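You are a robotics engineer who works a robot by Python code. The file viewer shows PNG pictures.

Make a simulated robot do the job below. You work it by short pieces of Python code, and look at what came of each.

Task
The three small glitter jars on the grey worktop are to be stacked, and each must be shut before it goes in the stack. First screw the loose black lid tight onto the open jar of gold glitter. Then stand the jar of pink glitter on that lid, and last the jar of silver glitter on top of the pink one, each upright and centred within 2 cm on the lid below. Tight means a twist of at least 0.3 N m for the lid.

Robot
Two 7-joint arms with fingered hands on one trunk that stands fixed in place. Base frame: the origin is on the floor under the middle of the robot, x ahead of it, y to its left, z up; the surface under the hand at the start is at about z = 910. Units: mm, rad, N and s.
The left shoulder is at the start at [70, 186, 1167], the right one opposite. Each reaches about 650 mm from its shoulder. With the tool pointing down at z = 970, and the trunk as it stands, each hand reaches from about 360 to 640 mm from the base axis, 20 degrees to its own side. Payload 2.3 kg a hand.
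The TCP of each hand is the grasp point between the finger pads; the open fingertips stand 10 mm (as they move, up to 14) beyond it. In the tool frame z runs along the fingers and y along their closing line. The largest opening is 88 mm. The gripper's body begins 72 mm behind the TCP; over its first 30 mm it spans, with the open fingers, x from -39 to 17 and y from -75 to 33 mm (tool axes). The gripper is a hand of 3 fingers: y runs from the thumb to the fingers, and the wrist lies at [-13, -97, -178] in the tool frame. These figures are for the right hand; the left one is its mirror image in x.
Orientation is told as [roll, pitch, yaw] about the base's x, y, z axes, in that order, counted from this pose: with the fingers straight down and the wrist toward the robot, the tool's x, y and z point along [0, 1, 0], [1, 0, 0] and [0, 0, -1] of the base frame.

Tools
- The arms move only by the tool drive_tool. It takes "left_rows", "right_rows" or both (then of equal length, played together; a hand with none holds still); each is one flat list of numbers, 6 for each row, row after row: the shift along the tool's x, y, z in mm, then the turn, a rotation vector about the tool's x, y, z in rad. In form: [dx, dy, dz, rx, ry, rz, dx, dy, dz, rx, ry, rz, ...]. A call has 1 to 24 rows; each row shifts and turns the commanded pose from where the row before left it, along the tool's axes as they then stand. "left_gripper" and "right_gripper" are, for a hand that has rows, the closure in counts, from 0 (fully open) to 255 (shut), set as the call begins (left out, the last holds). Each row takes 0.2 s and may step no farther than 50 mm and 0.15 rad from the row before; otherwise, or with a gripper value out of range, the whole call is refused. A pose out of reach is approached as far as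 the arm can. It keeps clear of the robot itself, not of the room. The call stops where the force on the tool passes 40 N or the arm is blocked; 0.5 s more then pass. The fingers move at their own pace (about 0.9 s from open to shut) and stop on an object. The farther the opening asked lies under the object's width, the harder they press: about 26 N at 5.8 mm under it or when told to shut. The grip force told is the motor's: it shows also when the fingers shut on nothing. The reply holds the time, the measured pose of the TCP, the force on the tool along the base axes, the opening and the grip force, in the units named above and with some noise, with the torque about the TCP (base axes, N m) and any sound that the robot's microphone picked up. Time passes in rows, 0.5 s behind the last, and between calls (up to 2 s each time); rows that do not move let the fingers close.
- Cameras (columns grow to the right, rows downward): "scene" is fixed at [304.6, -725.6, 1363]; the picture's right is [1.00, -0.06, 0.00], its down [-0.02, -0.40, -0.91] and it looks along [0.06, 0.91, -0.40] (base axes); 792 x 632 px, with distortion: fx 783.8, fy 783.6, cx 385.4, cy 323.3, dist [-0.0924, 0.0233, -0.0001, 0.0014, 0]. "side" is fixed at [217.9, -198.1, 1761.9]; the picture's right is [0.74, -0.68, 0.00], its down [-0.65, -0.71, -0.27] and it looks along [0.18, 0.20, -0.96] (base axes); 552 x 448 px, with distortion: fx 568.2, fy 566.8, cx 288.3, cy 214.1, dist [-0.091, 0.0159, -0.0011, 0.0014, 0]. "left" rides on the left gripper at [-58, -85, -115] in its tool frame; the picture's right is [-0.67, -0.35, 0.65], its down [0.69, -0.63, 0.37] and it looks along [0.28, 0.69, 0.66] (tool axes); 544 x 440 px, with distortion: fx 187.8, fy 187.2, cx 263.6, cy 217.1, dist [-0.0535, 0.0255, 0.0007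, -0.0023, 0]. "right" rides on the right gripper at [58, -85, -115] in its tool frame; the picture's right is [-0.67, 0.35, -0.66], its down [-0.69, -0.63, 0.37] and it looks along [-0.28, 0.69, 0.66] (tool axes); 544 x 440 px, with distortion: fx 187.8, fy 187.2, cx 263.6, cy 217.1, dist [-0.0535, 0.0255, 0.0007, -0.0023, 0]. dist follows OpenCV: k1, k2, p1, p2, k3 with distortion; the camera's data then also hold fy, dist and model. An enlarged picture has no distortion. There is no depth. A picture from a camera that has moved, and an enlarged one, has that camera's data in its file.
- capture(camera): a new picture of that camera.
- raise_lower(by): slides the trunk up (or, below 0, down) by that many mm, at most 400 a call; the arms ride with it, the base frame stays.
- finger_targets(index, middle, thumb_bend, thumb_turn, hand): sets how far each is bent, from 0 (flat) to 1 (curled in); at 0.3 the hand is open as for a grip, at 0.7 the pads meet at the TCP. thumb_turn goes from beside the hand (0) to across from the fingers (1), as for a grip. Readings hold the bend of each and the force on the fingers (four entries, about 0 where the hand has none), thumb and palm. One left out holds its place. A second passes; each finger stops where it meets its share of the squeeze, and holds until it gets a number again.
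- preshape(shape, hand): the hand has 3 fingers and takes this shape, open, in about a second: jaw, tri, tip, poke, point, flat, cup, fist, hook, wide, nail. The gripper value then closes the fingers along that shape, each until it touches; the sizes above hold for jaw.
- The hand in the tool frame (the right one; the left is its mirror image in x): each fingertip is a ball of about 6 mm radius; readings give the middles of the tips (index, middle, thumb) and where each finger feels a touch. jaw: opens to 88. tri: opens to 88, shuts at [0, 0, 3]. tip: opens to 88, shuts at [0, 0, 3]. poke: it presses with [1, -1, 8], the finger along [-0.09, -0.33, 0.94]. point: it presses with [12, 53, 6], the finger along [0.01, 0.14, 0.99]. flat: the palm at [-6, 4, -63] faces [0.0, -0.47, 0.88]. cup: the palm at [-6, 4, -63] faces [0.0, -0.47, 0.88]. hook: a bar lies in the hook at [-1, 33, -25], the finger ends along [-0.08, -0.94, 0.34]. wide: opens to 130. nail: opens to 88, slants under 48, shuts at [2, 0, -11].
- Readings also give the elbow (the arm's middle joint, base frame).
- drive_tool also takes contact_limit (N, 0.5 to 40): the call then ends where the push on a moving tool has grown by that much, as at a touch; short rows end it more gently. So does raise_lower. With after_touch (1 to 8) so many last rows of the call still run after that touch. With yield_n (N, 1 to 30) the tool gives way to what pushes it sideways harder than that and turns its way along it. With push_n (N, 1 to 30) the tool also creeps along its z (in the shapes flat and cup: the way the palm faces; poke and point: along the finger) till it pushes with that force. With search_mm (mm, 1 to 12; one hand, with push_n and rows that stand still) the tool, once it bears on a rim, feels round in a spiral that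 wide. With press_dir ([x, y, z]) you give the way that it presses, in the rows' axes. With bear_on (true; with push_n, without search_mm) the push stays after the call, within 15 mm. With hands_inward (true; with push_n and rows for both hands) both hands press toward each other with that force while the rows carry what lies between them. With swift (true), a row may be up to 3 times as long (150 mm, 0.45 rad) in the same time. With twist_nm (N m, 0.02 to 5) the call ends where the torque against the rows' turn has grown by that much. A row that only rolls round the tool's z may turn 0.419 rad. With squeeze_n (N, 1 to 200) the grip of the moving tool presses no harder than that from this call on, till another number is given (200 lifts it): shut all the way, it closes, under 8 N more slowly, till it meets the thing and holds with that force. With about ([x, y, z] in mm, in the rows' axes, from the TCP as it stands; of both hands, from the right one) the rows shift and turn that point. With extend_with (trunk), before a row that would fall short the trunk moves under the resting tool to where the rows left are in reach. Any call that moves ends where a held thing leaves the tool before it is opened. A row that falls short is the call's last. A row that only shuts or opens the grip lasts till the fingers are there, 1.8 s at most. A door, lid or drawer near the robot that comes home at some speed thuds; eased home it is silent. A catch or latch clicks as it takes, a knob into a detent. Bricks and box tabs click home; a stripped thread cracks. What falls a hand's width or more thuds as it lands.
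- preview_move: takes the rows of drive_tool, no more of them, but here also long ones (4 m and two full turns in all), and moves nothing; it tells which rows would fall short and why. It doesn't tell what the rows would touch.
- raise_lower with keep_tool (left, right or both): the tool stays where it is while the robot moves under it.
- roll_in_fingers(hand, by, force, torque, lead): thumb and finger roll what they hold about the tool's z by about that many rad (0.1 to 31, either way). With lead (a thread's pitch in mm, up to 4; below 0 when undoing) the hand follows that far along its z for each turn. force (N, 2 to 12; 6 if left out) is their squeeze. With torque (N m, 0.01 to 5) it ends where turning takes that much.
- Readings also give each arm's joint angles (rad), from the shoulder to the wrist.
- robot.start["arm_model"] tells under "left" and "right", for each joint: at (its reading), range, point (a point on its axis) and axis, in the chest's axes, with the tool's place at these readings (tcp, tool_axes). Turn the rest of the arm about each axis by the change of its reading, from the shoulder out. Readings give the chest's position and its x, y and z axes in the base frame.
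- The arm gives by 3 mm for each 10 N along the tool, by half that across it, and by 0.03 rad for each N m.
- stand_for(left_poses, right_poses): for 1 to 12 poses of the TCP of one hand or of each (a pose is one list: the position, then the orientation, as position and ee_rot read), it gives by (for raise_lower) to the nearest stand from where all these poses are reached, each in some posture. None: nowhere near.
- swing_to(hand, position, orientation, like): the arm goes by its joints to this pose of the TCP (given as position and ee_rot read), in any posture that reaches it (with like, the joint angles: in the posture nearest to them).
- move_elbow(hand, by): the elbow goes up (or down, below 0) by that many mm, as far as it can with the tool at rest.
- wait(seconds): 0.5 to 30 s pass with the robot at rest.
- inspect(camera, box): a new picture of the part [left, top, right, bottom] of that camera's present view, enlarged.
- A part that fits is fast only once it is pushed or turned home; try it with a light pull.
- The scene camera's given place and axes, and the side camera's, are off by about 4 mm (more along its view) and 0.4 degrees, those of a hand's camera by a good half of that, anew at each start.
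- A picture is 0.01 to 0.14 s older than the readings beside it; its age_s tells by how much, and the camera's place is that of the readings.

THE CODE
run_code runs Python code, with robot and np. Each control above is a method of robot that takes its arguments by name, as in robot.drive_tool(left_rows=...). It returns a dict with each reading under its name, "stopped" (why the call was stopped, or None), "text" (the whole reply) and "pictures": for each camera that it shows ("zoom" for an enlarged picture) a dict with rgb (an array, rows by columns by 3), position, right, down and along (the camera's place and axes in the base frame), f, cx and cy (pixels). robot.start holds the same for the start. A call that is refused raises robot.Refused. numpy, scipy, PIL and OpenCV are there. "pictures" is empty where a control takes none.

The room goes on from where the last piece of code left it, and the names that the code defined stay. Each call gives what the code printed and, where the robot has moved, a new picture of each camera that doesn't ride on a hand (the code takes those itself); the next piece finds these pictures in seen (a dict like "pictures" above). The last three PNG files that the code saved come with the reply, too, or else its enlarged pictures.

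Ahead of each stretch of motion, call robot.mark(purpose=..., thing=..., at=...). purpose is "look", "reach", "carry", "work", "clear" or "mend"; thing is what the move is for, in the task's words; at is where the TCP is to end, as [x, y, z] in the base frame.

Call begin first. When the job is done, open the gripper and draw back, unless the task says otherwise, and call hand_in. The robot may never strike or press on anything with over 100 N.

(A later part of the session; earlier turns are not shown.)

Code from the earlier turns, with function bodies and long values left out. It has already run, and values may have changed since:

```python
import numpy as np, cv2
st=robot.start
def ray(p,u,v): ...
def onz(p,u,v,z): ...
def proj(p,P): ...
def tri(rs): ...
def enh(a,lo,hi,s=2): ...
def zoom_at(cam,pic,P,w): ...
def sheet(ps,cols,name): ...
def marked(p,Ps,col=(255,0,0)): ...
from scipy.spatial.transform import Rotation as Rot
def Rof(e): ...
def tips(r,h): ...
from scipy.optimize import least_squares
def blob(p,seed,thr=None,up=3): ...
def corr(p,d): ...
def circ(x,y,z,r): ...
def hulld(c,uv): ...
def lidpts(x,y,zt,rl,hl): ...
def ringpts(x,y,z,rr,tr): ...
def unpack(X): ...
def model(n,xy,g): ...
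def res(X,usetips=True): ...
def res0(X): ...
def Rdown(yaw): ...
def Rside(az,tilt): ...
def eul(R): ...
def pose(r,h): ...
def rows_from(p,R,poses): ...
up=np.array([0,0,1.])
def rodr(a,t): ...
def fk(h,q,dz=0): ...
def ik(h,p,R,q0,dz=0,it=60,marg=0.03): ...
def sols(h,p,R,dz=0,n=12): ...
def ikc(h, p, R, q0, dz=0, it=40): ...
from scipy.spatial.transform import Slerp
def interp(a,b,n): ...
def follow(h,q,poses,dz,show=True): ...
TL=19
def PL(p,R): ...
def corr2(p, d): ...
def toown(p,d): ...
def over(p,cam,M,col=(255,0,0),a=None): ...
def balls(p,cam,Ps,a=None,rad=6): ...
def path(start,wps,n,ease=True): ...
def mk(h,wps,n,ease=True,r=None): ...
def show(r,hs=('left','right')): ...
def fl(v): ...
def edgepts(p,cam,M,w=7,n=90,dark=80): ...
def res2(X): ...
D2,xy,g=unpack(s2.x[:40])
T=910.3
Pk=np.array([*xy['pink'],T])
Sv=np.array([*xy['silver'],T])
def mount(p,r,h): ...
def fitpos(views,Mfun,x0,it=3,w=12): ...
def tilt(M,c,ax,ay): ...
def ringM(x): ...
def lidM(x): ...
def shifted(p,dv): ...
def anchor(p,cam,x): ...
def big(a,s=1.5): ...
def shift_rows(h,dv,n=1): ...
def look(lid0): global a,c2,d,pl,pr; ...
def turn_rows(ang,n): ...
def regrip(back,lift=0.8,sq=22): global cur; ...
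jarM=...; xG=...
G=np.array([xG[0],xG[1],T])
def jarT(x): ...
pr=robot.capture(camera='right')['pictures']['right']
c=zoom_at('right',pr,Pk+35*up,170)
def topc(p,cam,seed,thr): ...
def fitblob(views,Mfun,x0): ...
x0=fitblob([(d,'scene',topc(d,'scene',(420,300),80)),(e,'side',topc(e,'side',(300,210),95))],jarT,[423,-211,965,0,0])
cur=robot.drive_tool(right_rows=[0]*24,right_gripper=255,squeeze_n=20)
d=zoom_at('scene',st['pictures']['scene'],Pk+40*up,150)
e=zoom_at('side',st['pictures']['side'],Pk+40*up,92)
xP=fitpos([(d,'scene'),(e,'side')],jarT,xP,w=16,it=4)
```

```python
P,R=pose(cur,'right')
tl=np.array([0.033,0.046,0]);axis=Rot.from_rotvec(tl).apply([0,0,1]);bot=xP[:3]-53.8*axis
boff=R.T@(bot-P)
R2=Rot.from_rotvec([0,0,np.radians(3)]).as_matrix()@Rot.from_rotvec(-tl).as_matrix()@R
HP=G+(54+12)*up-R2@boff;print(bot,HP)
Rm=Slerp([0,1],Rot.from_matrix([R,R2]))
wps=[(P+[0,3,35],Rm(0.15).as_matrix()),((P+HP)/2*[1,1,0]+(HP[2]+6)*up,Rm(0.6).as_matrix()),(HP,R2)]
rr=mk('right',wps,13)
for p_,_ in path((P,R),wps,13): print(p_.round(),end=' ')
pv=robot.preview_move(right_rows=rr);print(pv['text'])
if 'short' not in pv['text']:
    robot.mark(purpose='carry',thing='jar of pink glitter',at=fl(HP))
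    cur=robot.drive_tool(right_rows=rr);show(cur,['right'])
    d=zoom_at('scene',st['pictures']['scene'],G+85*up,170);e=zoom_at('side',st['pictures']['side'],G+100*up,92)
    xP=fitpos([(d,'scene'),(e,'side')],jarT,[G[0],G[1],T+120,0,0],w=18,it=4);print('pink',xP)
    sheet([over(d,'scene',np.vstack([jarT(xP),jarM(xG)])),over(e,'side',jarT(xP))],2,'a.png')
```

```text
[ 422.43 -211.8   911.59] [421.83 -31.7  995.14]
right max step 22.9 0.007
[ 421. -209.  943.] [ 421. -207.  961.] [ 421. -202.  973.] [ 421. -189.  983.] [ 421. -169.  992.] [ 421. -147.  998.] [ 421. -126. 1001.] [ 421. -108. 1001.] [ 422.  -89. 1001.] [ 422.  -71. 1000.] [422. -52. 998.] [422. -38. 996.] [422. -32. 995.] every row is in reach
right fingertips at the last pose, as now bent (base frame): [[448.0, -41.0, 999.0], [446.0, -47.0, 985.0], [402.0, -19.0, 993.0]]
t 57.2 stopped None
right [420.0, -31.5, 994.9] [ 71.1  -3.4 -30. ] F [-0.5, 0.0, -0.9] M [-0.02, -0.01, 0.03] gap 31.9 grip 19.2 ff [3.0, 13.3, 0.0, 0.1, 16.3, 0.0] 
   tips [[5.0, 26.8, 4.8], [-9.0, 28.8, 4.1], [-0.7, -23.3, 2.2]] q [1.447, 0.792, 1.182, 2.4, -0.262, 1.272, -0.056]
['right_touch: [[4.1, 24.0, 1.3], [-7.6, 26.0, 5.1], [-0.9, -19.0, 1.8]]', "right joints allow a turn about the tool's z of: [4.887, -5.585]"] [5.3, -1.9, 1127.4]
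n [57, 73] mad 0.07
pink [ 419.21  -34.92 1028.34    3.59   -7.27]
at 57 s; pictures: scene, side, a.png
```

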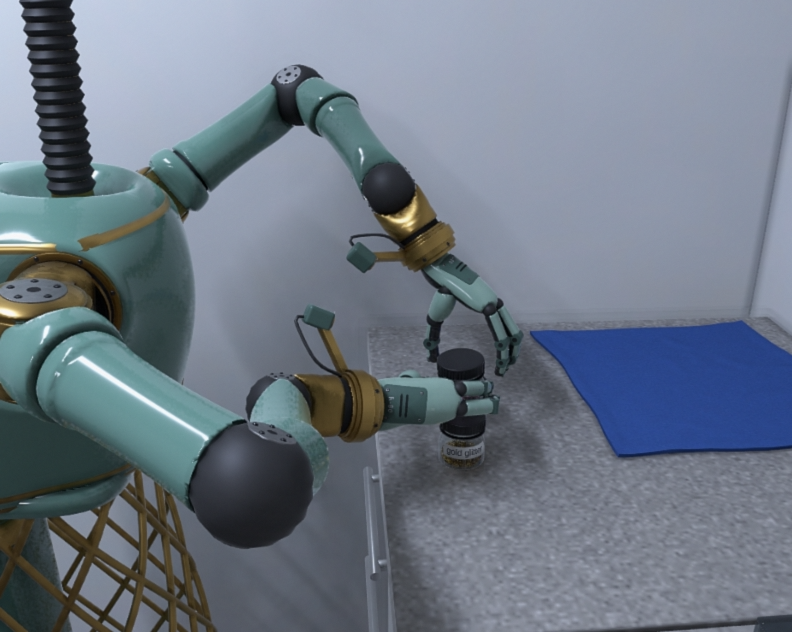

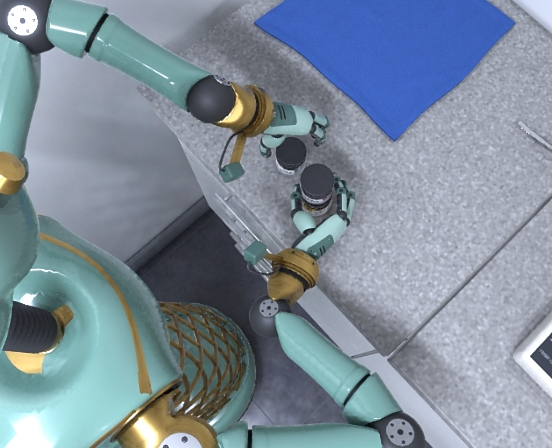

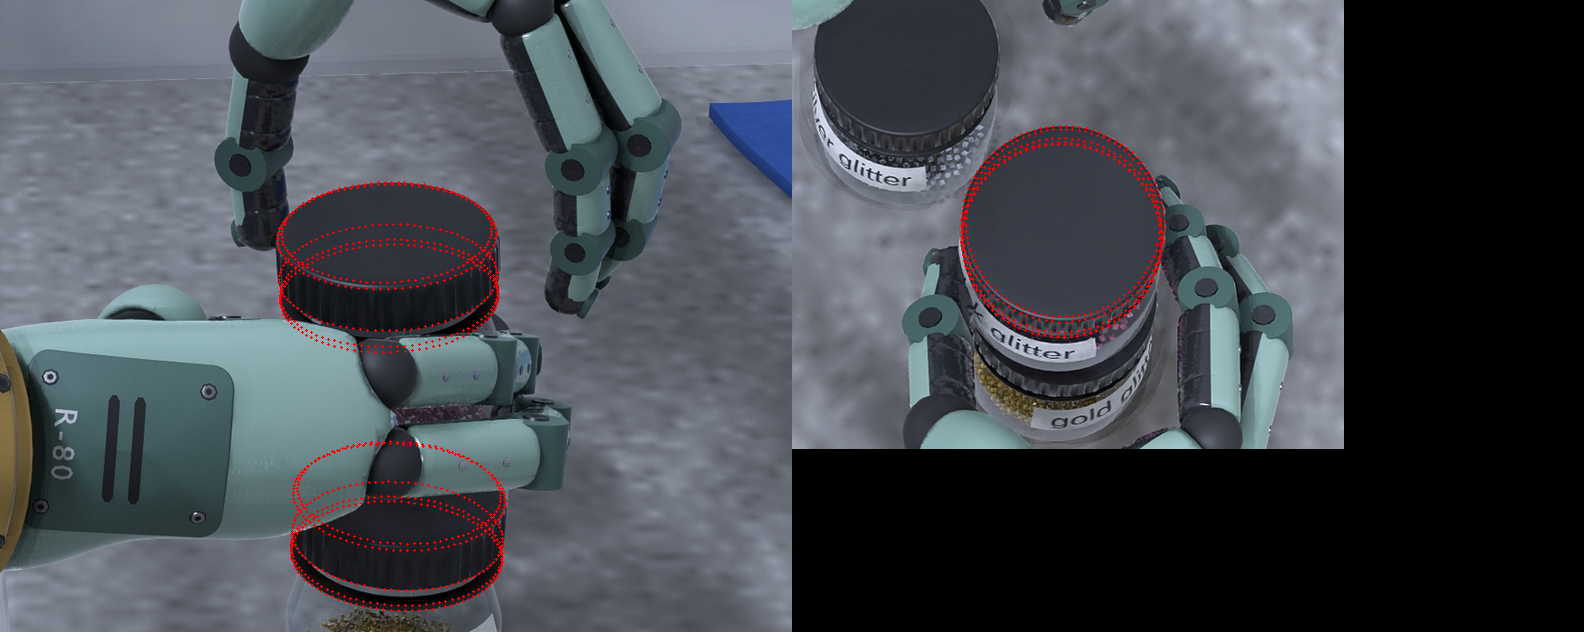

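```python
pr=robot.capture(camera='right')['pictures']['right'];pl=robot.capture(camera='left')['pictures']['left']
c=zoom_at('right',pr,G+92*up,190);a=zoom_at('left',pl,G+85*up,220)
x1=fitpos([(c,'right')],jarT,xP,w=16,it=4);print('right only',x1)
def jarTop(x): return tilt(lidpts(x[0],x[1],x[2],g[1],g[2]),np.array(x[:3]),x[3]*0.01,x[4]*0.01)
x2=fitpos([(d,'scene'),(e,'side')],jarTop,xP,w=6,it=3);print('fixed, lid only',x2)
sheet([big(over(c,'right',np.vstack([jarT(x1),jarM(xG)])),1.5),big(over(a,'left',np.vstack([jarT(xP),jarM(xG)])),1.5),big(d['rgb'][130:400,230:560],2.4)],2,'a.png')
```

```text
n [33] mad 0.08
right only [ 419.72  -34.63 1027.8     4.7    -8.67]
n [65, 67] mad 0.06
fixed, lid only [ 419.21  -34.93 1028.27    4.03   -7.56]
at 57 s; pictures: a.png
```

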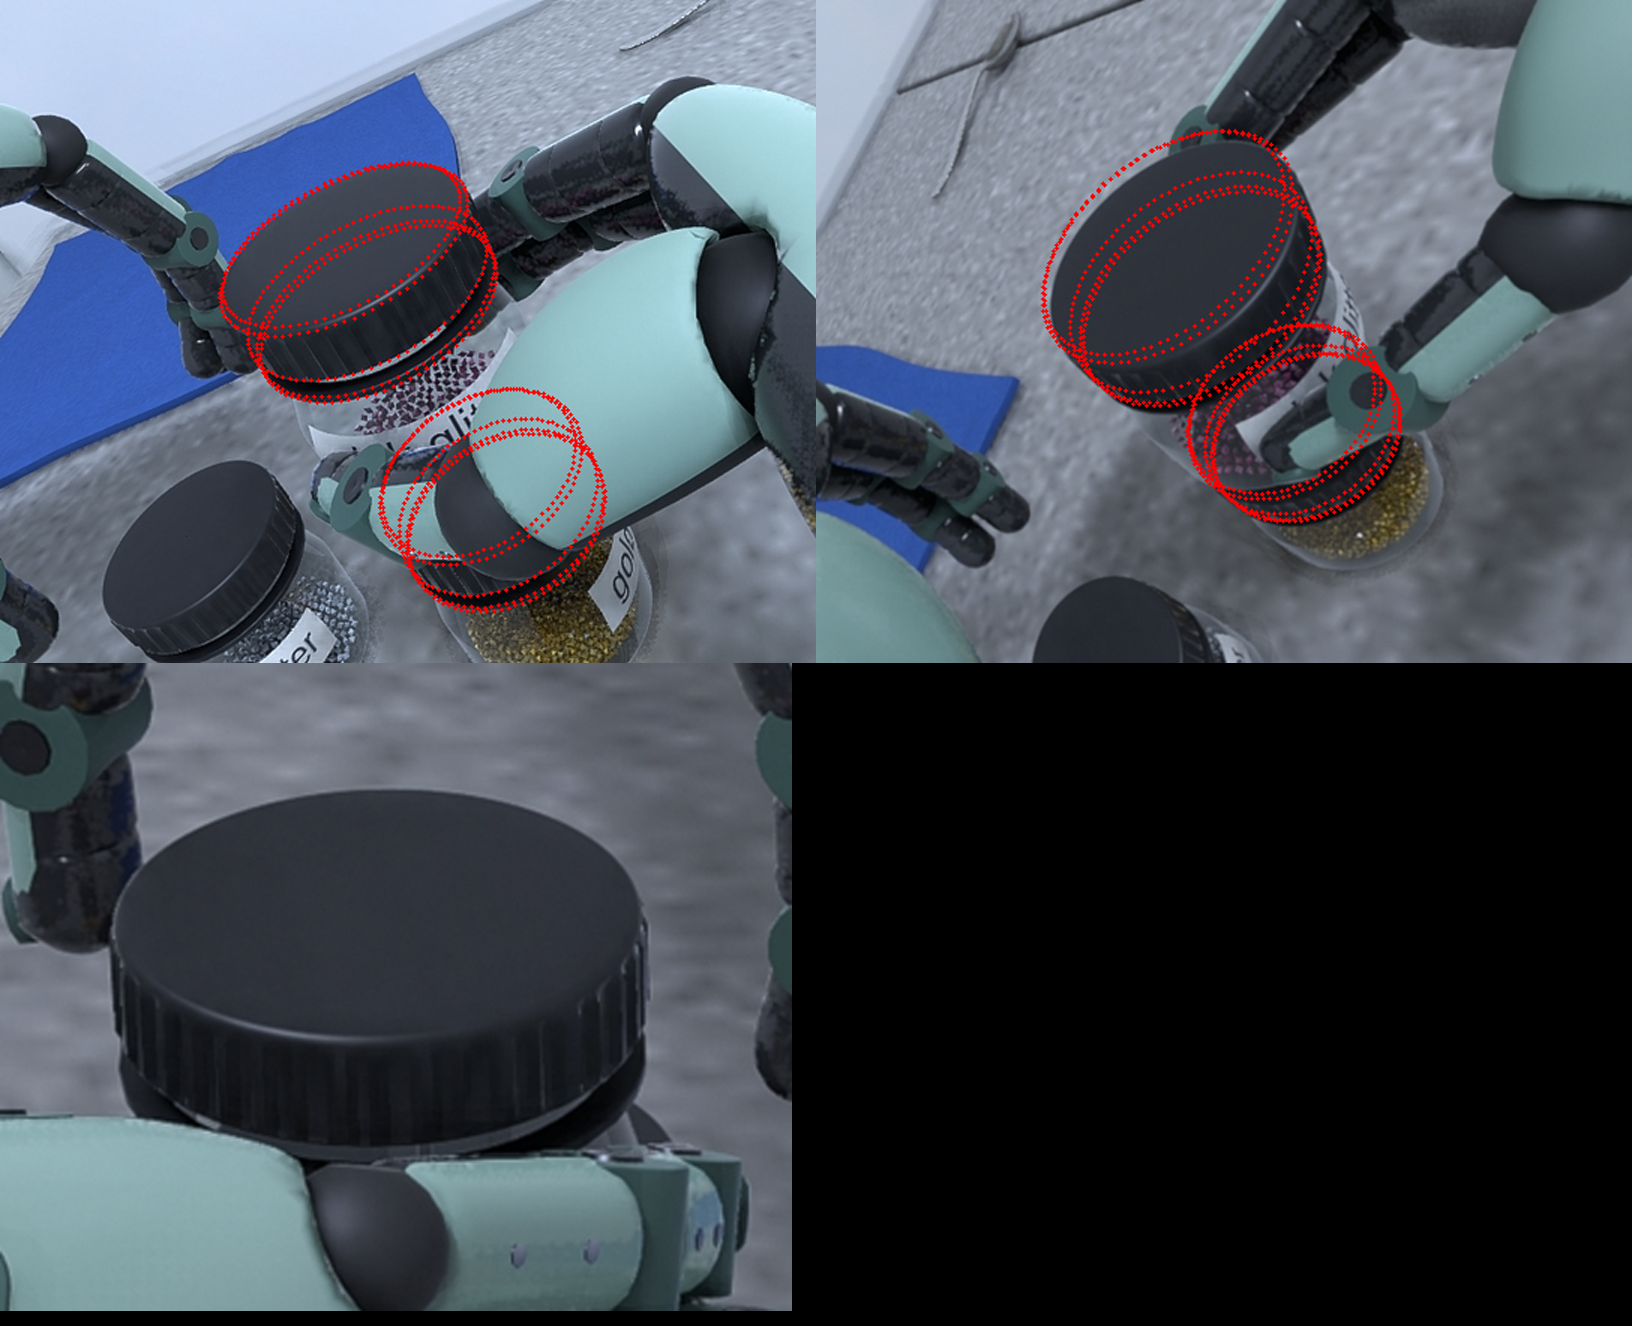

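```python
def level_to(h,x,target,n,k=1.0):
    P,R=pose(cur,h);tl=np.array([x[3],x[4],0])*0.01*k
    bot=x[:3]-53.8*Rot.from_rotvec(tl).apply([0,0,1]);Rc=Rot.from_rotvec(-tl).as_matrix()
    return mk(h,[(target+Rc@(P-bot),Rc@R)],n),target+Rc@(P-bot)
xP[3:]=[3.6,-7.7]
rr,tp=level_to('right',xP,np.array([xG[0],xG[1],xG[2]+4]),4)
robot.mark(purpose='carry',thing='jar of pink glitter',at=fl(tp-4*up))
cur=robot.drive_tool(right_rows=rr,contact_limit=3);show(cur,['right'])
d=zoom_at('scene',st['pictures']['scene'],G+85*up,150);e=zoom_at('side',st['pictures']['side'],G+100*up,92)
xP=fitpos([(d,'scene'),(e,'side')],jarT,[G[0],G[1],xG[2]+58,0,0],w=16,it=4);print('pink',xP,'gold',xG)
sheet([over(d,'scene',np.vstack([jarT(xP),jarM(xG)])),over(e,'side',jarT(xP))],2,'a.png')
```

```text
right max step 2.3 0.029
t 58.3 stopped None
right [425.1, -31.9, 988.3] [ 67.   -0.4 -29.9] F [-1.0, 0.1, -0.3] M [0.02, 0.01, 0.0] gap 32.7 grip 19.7 ff [3.1, 13.0, 0.0, 0.0, 15.9, 0.1] 
   tips [[5.0, 26.8, 4.8], [-8.5, 27.9, 4.4], [0.8, -22.3, 2.3]] q [1.51, 0.791, 1.192, 2.393, -0.099, 1.236, -0.094]
['right_touch: [[4.2, 24.8, 1.5], [-8.0, 26.1, 3.6], [-0.9, -19.1, 2.1]]', "right joints allow a turn about the tool's z of: [5.934, -5.76]"] [5.3, -1.9, 1127.4]
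n [58, 66] mad 0.05
pink [ 425.5   -36.1  1023.22    2.87    1.46] gold [424.28 -34.4  964.38]
at 58 s; pictures: scene, side, a.png
```

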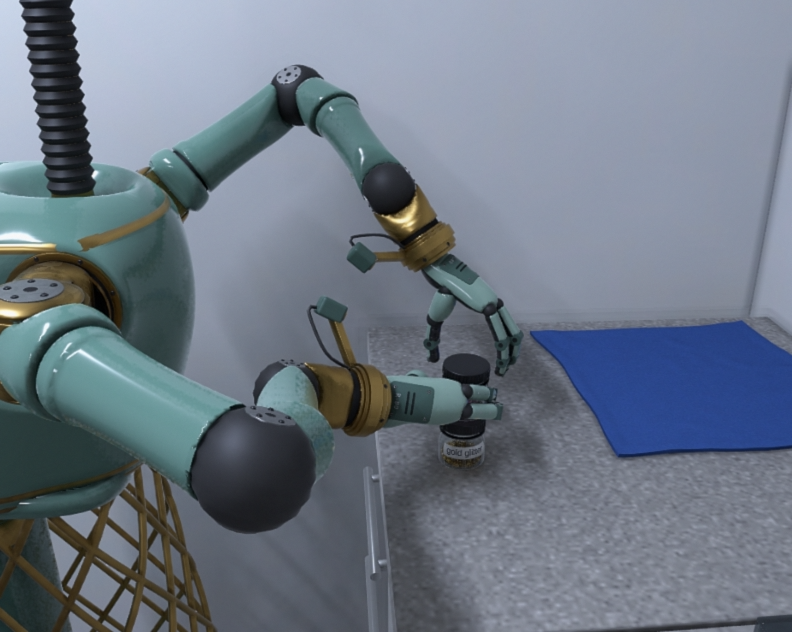

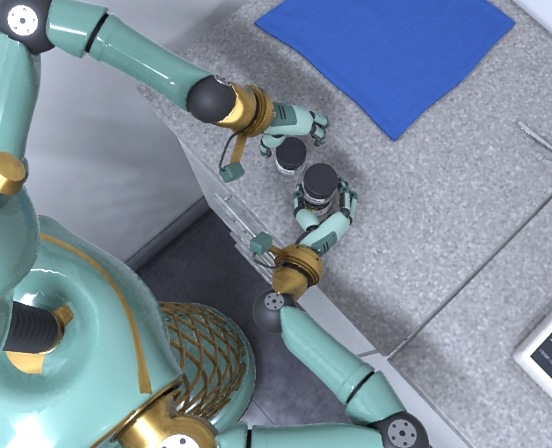

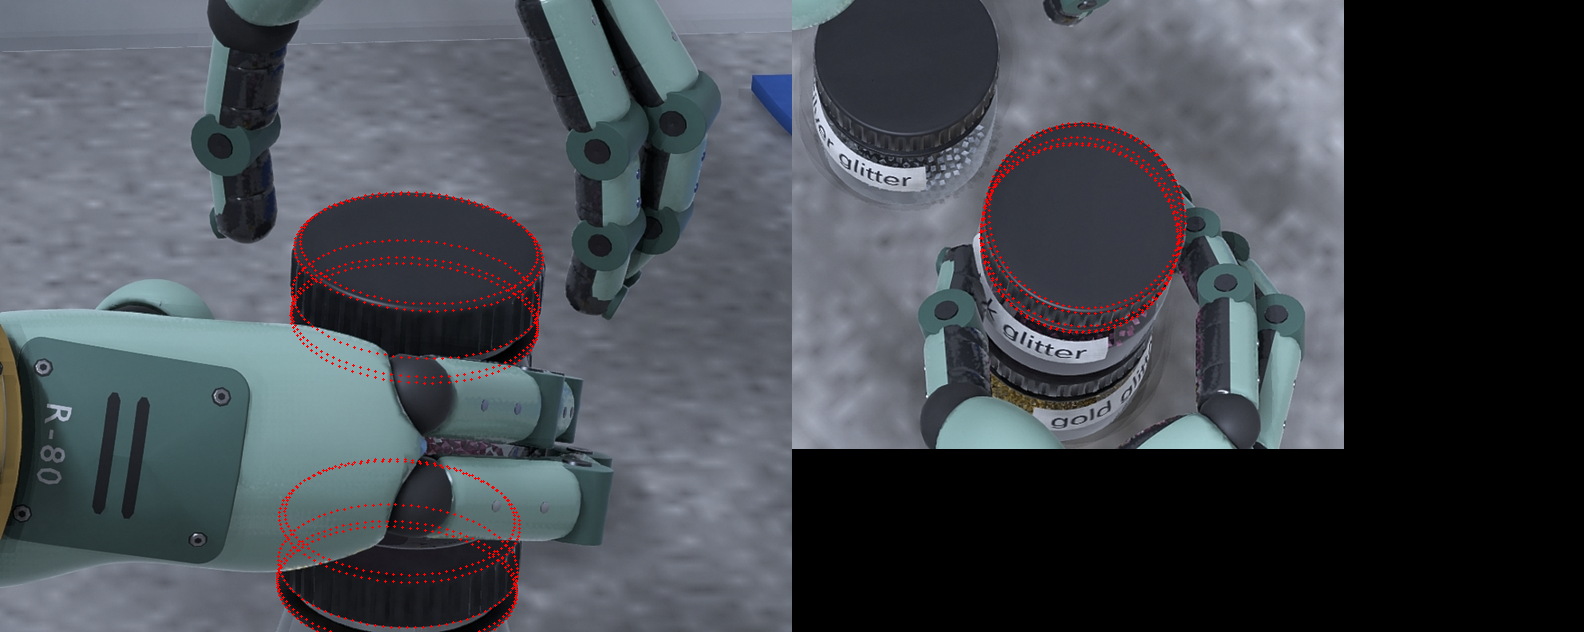

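```python
x_=xP.copy();x_[3:]=[2.0,1.0]
rr,tp=level_to('right',x_,np.array([xG[0]+0.2,xG[1]-0.4,xG[2]+3]),1)
rr=rr+shift_rows('right',[0,0,-9],6)
robot.mark(purpose='carry',thing='jar of pink glitter',at=fl(tp-3*up))
cur=robot.drive_tool(right_rows=rr,contact_limit=2.5);show(cur,['right'])
d=zoom_at('scene',st['pictures']['scene'],G+70*up,170);e=zoom_at('side',st['pictures']['side'],G+100*up,92)
xP=fitpos([(d,'scene'),(e,'side')],jarT,[G[0],G[1],xG[2]+54,0,0],w=12,it=4);print('pink',xP,'gold',xG)
a=zoom_at('left',robot.capture(camera='left')['pictures']['left'],G+65*up,200)
sheet([over(d,'scene',np.vstack([jarT(xP),jarM(xG)])),big(a['rgb'],1.43)],2,'a.png')
```

```text
right max step 2.3 0.022
t 59.9 stopped stopped in row 6 (right hand): the force on the tool changed by as much as was asked; the commanded pose now lies on the row's line, as far along as the tool got
right [422.3, -32.1, 983.6] [ 66.5  -1.2 -29.9] F [0.0, -0.5, 2.0] M [-0.03, -0.04, 0.02] gap 32.7 grip 19.8 ff [3.1, 13.2, 0.0, 0.0, 16.1, 0.0] 
   tips [[5.0, 26.8, 4.8], [-8.5, 27.9, 4.4], [1.7, -21.8, 1.8]] q [1.492, 0.778, 1.176, 2.382, -0.133, 1.25, -0.096]
['right_touch: [[4.1, 25.0, 0.4], [-8.2, 24.9, 4.1], [-0.4, -18.8, 1.8]]', "right joints allow a turn about the tool's z of: [5.934, -5.76]", "stopped in row 6 (right hand): the force on the tool changed by as much as was asked; the commanded pose now lies on the row's line, as far along as the tool got"] [5.2, -2.0, 1127.4]
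n [60, 60] mad 0.06
pink [ 425.3   -34.5  1018.16    0.69    1.18] gold [424.28 -34.4  964.38]
at 60 s; pictures: scene, side, a.png
```

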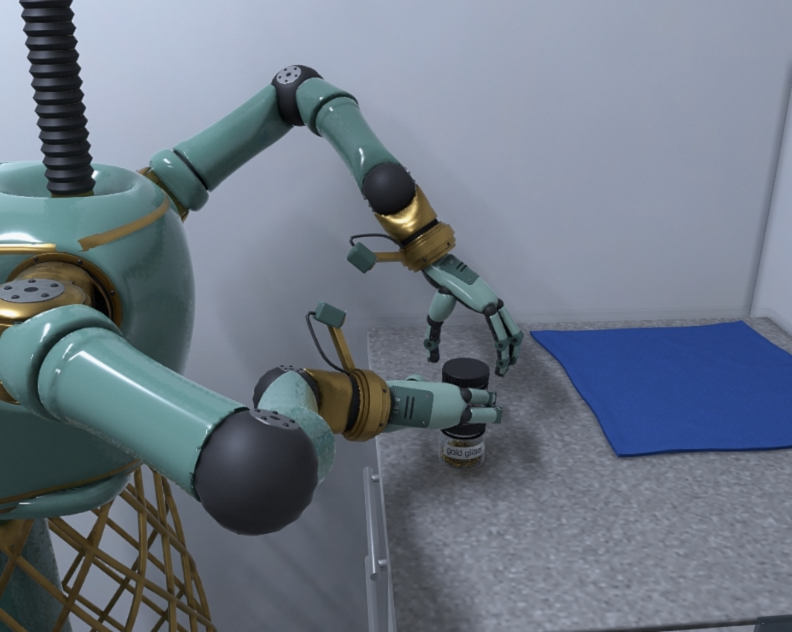

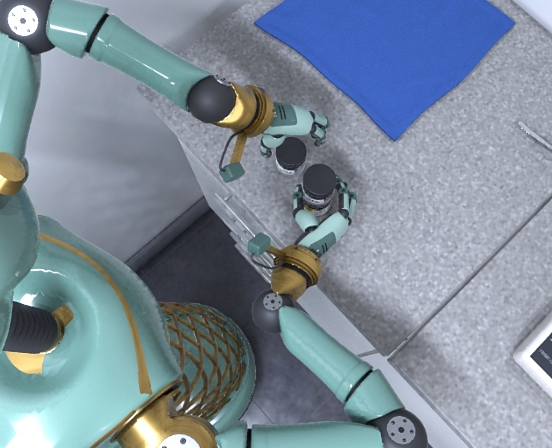

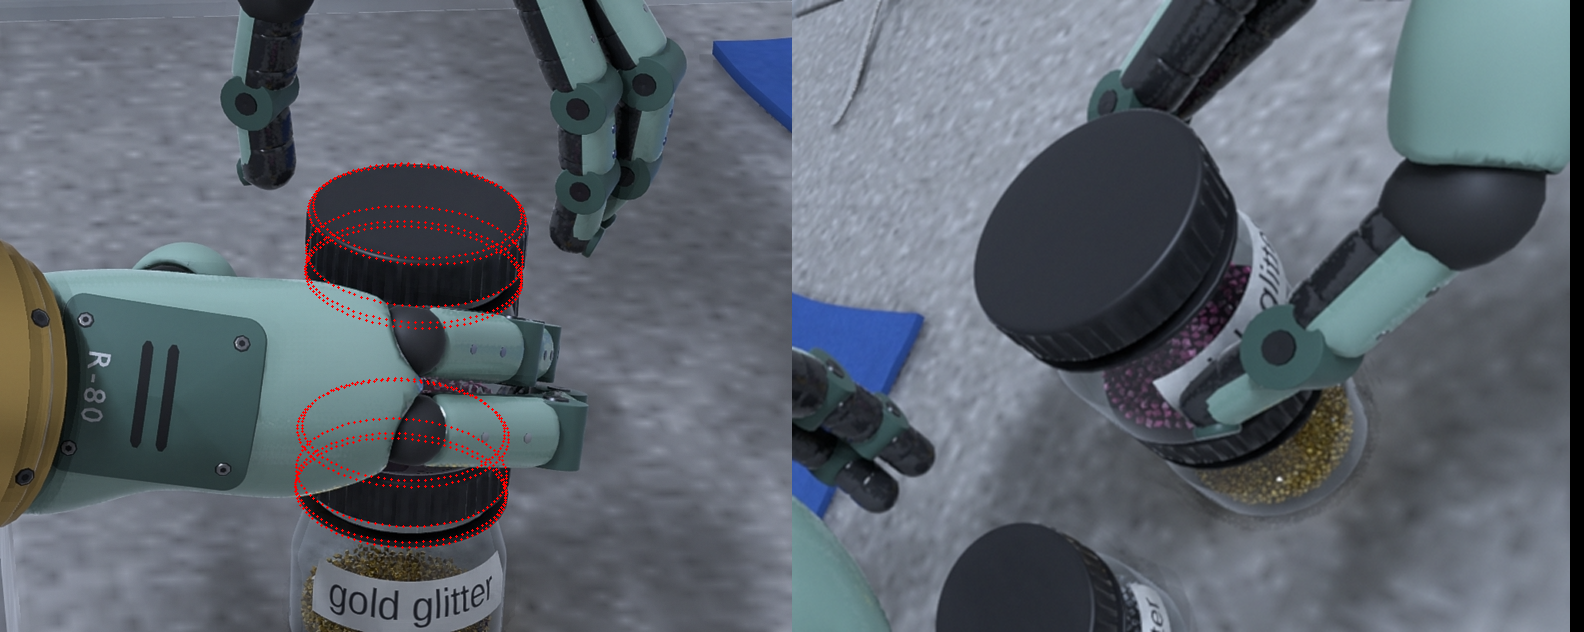

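```python
robot.mark(purpose='clear',thing='jar of pink glitter',at=[412,-160,1000])
cur=robot.drive_tool(right_rows=[0]*6,right_gripper=0);show(cur);print(cur['right_bend'])
pl=robot.capture(camera='left')['pictures']['left'];a=zoom_at('left',pl,Sv+50*up,140)
xS=fitpos([(a,'left')],jarM,[*xy['silver'],964.3],w=16,it=4)
P,R=pose(cur,'left');Pc=a['position']-R@np.array([-58,-85,-115.]);print('silver',xS,'tcp by cam',Pc,'in tool',R.T@(xS-Pc),'by reading',R.T@(np.array([*xy['silver'],964.3])-P))
ds=zoom_at('scene',st['pictures']['scene'],Sv+70*up,140)
sheet([big(balls(a,'left',tips(cur,'left'),over(a,'left',jarM(xS))),1.43),balls(ds,'scene',tips(cur,'left'))],2,'a.png')
Pr,Rr=pose(cur,'right')
wr=[(Pr+[-13,-52,3],Rr),(np.array([412,-160,1000.]),Rside(62,TL))]
print(robot.preview_move(right_rows=mk('right',wr,9))['text'])
```

```text
t 65.1 stopped None
left [438.7, 38.4, 989.8] [  0.2  -0.2 -26. ] F [0.6, 0.2, 0.1] M [0.0, 0.02, -0.03] gap 63.9 grip 0.1 ff [0.0, 0.1, 0.0, 0.0, 0.1, 0.0] 
   tips [[-5.1, 38.7, 2.9], [8.9, 38.0, 3.6], [-0.3, -38.7, 2.9]] q [2.213, 0.421, 0.949, 1.862, 1.452, 0.717, -2.061]
right [422.2, -32.0, 983.4] [ 66.5  -1.2 -29.9] F [-0.2, -0.3, 0.7] M [-0.04, -0.02, 0.01] gap 80.3 grip 0.0 ff [0.0, 0.1, 0.0, 0.0, 0.0, 0.0] 
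   tips [[4.9, 49.0, 1.8], [-9.0, 50.1, 2.6], [-0.6, -50.3, 1.4]] q [1.492, 0.778, 1.176, 2.382, -0.134, 1.25, -0.094]
["right joints allow a turn about the tool's z of: [5.934, -5.76]"] [5.2, -2.0, 1127.4]
[0.3, 0.3, 0.36, 0.97]
n [66] mad 0.06
silver [438.82  39.97 962.29] tcp by cam [438.09  36.81 989.53] in tool [ 3.09 -0.81 27.25] by reading [ 1.29  0.11 25.5 ]
right max step 17.6 0.026
every row is in reach
right fingertips at the last pose, as now bent (base frame): [[457.0, -180.0, 1004.0], [456.0, -184.0, 991.0], [368.0, -136.0, 999.0]]
at 68 s; pictures: scene, side, a.png
```

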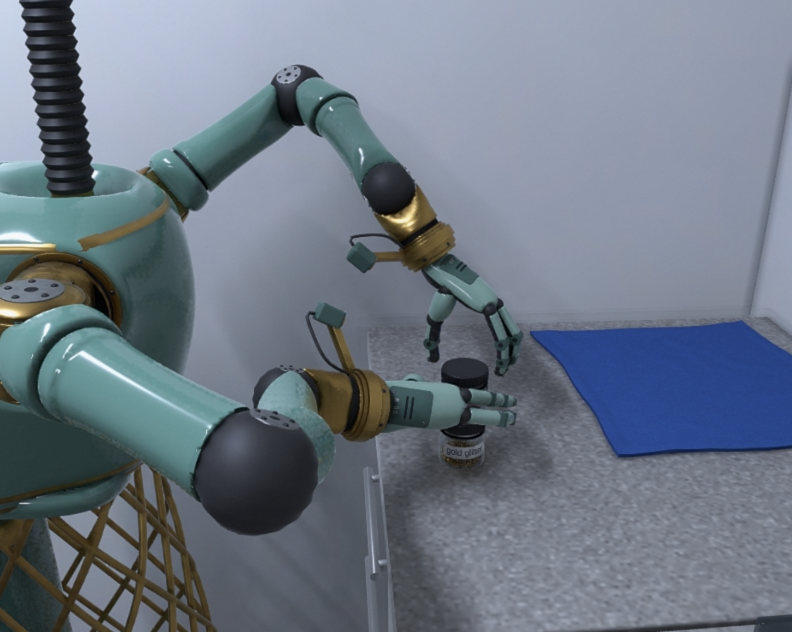

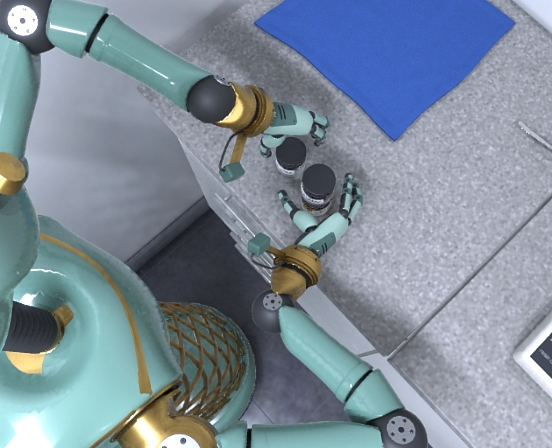

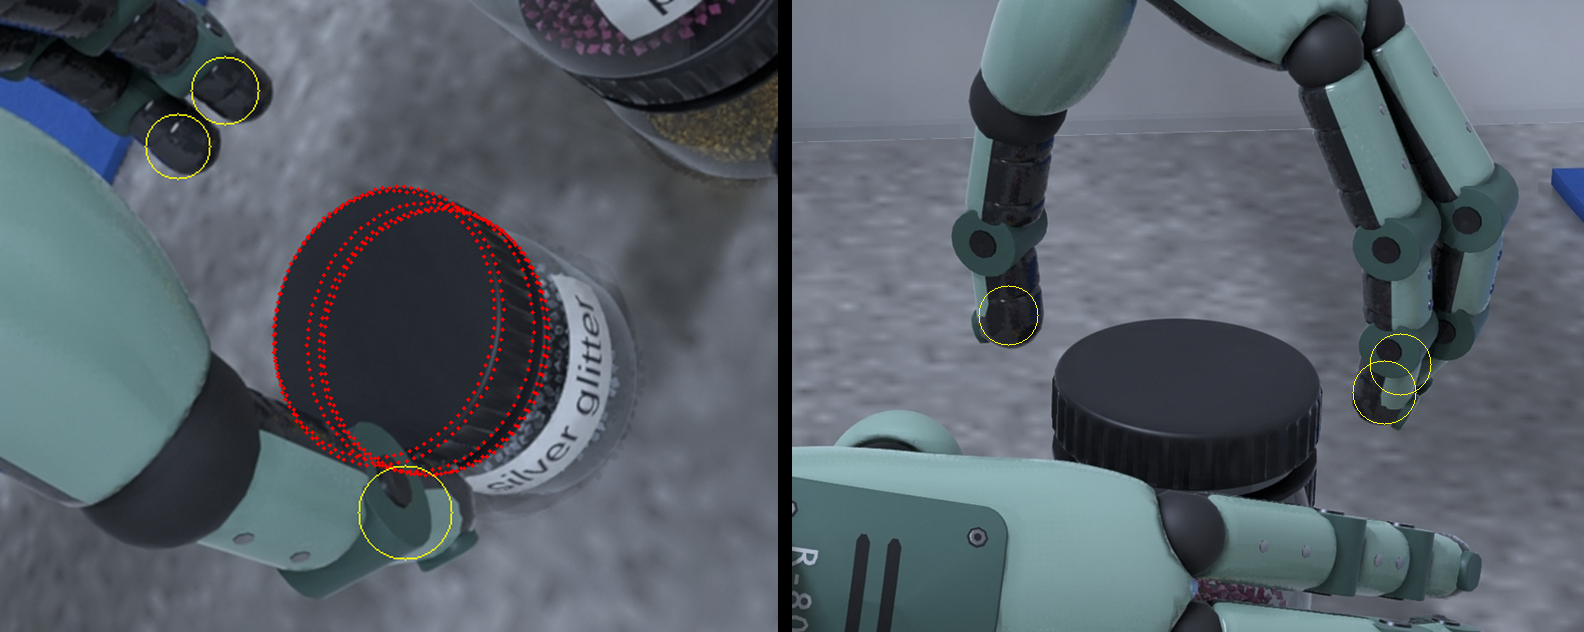

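```python
lr=mk('left',[(P-29*up,R)],9);rr=mk('right',wr,9)
robot.mark(purpose='reach',thing='jar of silver glitter',at=fl(P-29*up))
cur=robot.drive_tool(left_rows=lr,right_rows=rr);show(cur)
if not cur['stopped']:
    cur=robot.drive_tool(left_rows=[0]*6,left_gripper=255,squeeze_n=16);show(cur,['left'])
d=zoom_at('scene',st['pictures']['scene'],G+65*up,170);e=zoom_at('side',st['pictures']['side'],G+100*up,92)
xP=fitpos([(d,'scene'),(e,'side')],jarT,xP,w=10,it=3);print('pink',xP)
xG=fitpos([(d,'scene')],lambda x:jarM([*x,964.38]),xG[:2],w=8);xG=np.r_[xG,964.38];print('gold',xG)
pl=robot.capture(camera='left')['pictures']['left'];a=zoom_at('left',pl,Sv+50*up,150)
xS=fitpos([(a,'left')],jarM,xS,w=16,it=4)
P,R=pose(cur,'left');Pc=a['position']-R@np.array([-58,-85,-115.]);print('silver',xS,'in tool',R.T@(xS-Pc))
sheet([over(d,'scene',np.vstack([jarT(xP),jarM(xG)])),big(over(a,'left',jarM(xS)),1.43)],2,'a.png')
```

```text
left max step 3.8 0.0
right max step 17.6 0.026
t 71.2 stopped None
left [438.4, 36.4, 961.2] [  0.2  -0.2 -26. ] F [0.4, 0.1, 0.0] M [0.03, -0.01, -0.03] gap 63.9 grip 0.1 ff [0.0, 0.1, 0.1, 0.0, 0.1, 0.0] 
   tips [[-5.1, 38.7, 2.9], [8.9, 38.0, 3.6], [-0.3, -38.7, 2.9]] q [2.147, 0.405, 0.908, 1.876, 1.309, 0.675, -1.95]
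right [410.4, -161.5, 1000.0] [ 70.8  -0.4 -28. ] F [-0.4, 0.0, 0.0] M [-0.01, 0.02, 0.02] gap 80.3 grip 0.1 ff [0.1, 0.1, 0.0, 0.0, 0.0, 0.0] 
   tips [[4.9, 49.0, 1.8], [-9.0, 50.1, 2.6], [-0.6, -50.3, 1.4]] q [1.623, 1.51, 1.066, 2.395, -0.351, 0.511, -0.056]
["left joints allow a turn about the tool's z of: [0.175, -2.094]", "right joints allow a turn about the tool's z of: [4.014, -5.76]"] [5.4, -2.1, 1127.3]
t 73.2 stopped None
left [438.6, 36.4, 961.2] [  0.2  -0.2 -26. ] F [-0.1, 0.8, 0.0] M [0.01, 0.02, 0.0] gap 38.3 grip 16.5 ff [9.2, 6.2, 0.0, 0.0, 15.5, 0.0] 
   tips [[-5.3, 23.2, 3.4], [9.4, 24.5, 3.1], [0.1, -26.4, 2.1]] q [2.147, 0.405, 0.908, 1.876, 1.309, 0.675, -1.95]
['left_touch: [[-3.1, 21.3, 3.0], [9.5, 22.4, 2.8], [0.2, -24.5, 1.6]]', "left joints allow a turn about the tool's z of: [0.175, -2.094]"] [5.6, -2.1, 1127.3]
n [53, 73] mad 0.05
pink [ 424.54  -33.72 1018.05   -0.88    0.34]
n [73] mad 0.06
gold [424.21 -34.43 964.38]
n [34] mad 0.3
silver [429.83  41.15 973.79] in tool [ -0.52 -10.55 -11.49]
at 76 s; pictures: scene, side, a.png
```

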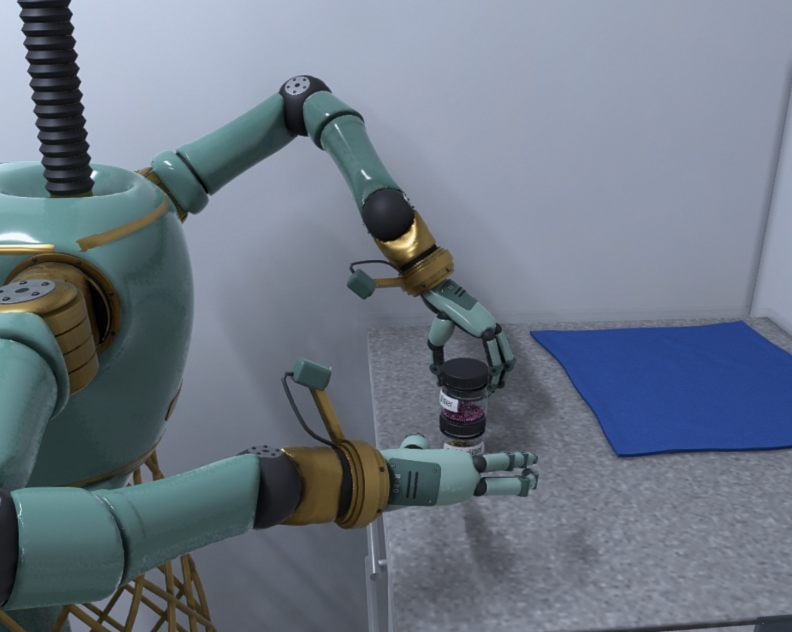

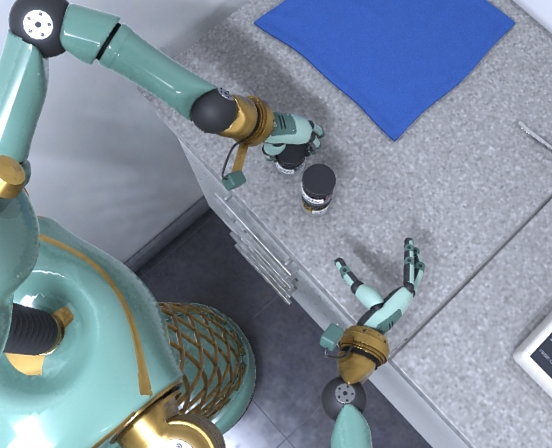

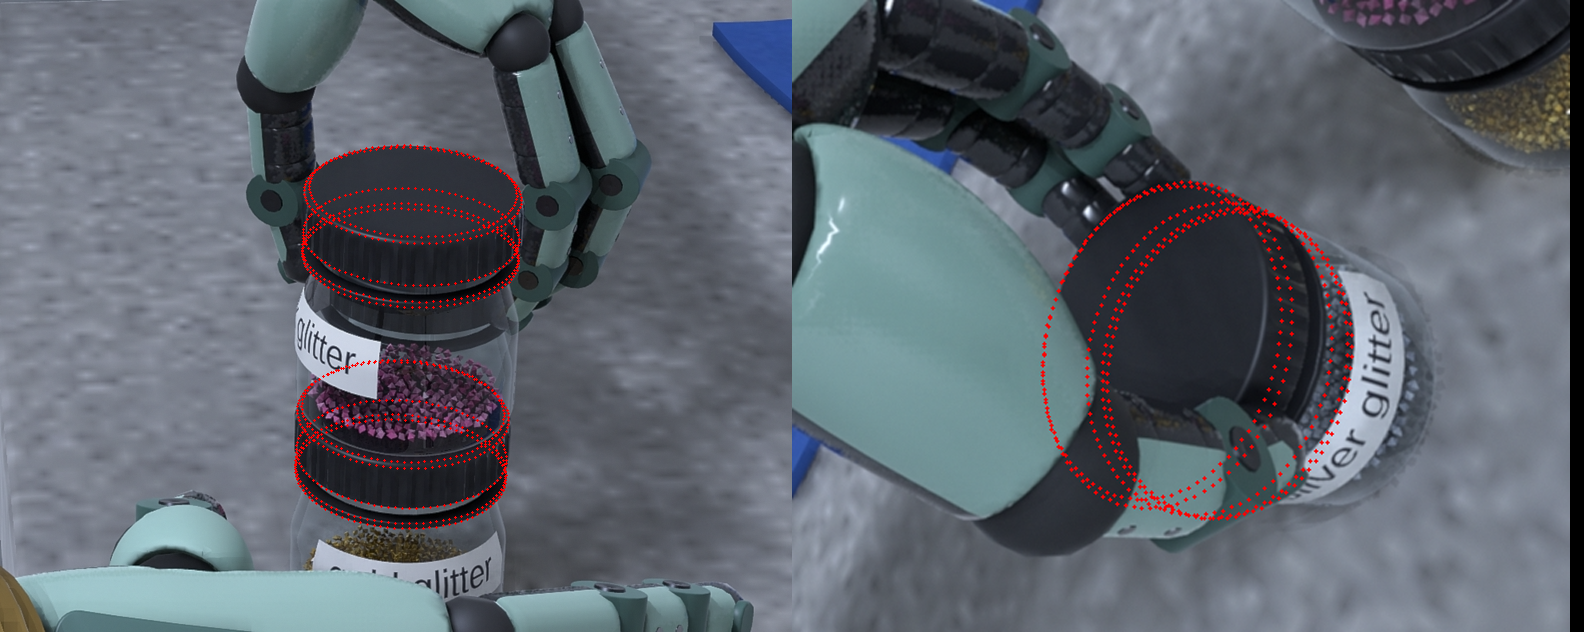

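```python
sh=np.array([424.4-xy['silver'][0],-34.0-xy['silver'][1],0])
HS=P+sh+(107.7+11)*up
wps=[(P+[0,-1,70],R),(P+[-3,-14,119],R),(P+sh*0.6+125*up,R),(HS,R)]
lr=mk('left',wps,13)
for p_,_ in path((P,R),wps,13): print((p_-P).round(),end=' ')
pv=robot.preview_move(left_rows=lr);print(pv['text'])
if 'short' not in pv['text']:
    robot.mark(purpose='carry',thing='jar of silver glitter',at=fl(HS))
    cur=robot.drive_tool(left_rows=lr);show(cur,['left'])
    d=zoom_at('scene',st['pictures']['scene'],G+135*up,150);e=zoom_at('side',st['pictures']['side'],G+150*up,92)
    pr=robot.capture(camera='right')['pictures']['right'];c=zoom_at('right',pr,G+125*up,170)
    x0=np.array([424.4,-34,1018.05+11+53.8,0,0])
    sheet([over(d,'scene',np.vstack([jarT(x0),jarT(xP)])),big(over(c,'right',np.vstack([jarT(x0),jarT(xP)])),1.43),over(e,'side',jarT(x0))],2,'a.png')
```

```text
left max step 18.0 0.0
[ 0. -0.  9.] [ 0. -0. 25.] [ 0. -0. 41.] [ 0. -1. 56.] [-0. -1. 72.] [-0. -3. 90.] [ -1.  -7. 107.] [ -3. -13. 118.] [ -5. -25. 123.] [ -9. -43. 125.] [-12. -58. 124.] [-14. -68. 121.] [-15. -74. 119.] every row is in reach
left fingertips at the last pose, as now bent (base frame): [[443.0, -52.0, 1077.0], [450.0, -40.0, 1077.0], [399.0, -26.0, 1076.0]]
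t 81.7 stopped None
left [423.4, -38.2, 1078.9] [  0.3  -0.2 -26. ] F [-0.4, -0.1, -0.3] M [0.0, -0.02, 0.02] gap 37.2 grip 15.7 ff [8.6, 6.6, 0.0, 0.0, 15.5, 0.0] 
   tips [[-5.3, 23.2, 3.4], [9.4, 24.5, 3.1], [0.1, -26.4, 2.1]] q [2.349, 0.183, 1.159, 1.593, 1.824, 0.935, -2.211]
['left_touch: [[-4.2, 19.4, 2.9], [9.0, 22.4, 2.9], [-0.2, -24.3, 1.9]]', "left joints allow a turn about the tool's z of: [0.524, -0.873]"] [5.2, -3.1, 1126.5]
at 84 s; pictures: scene, side, a.png
```

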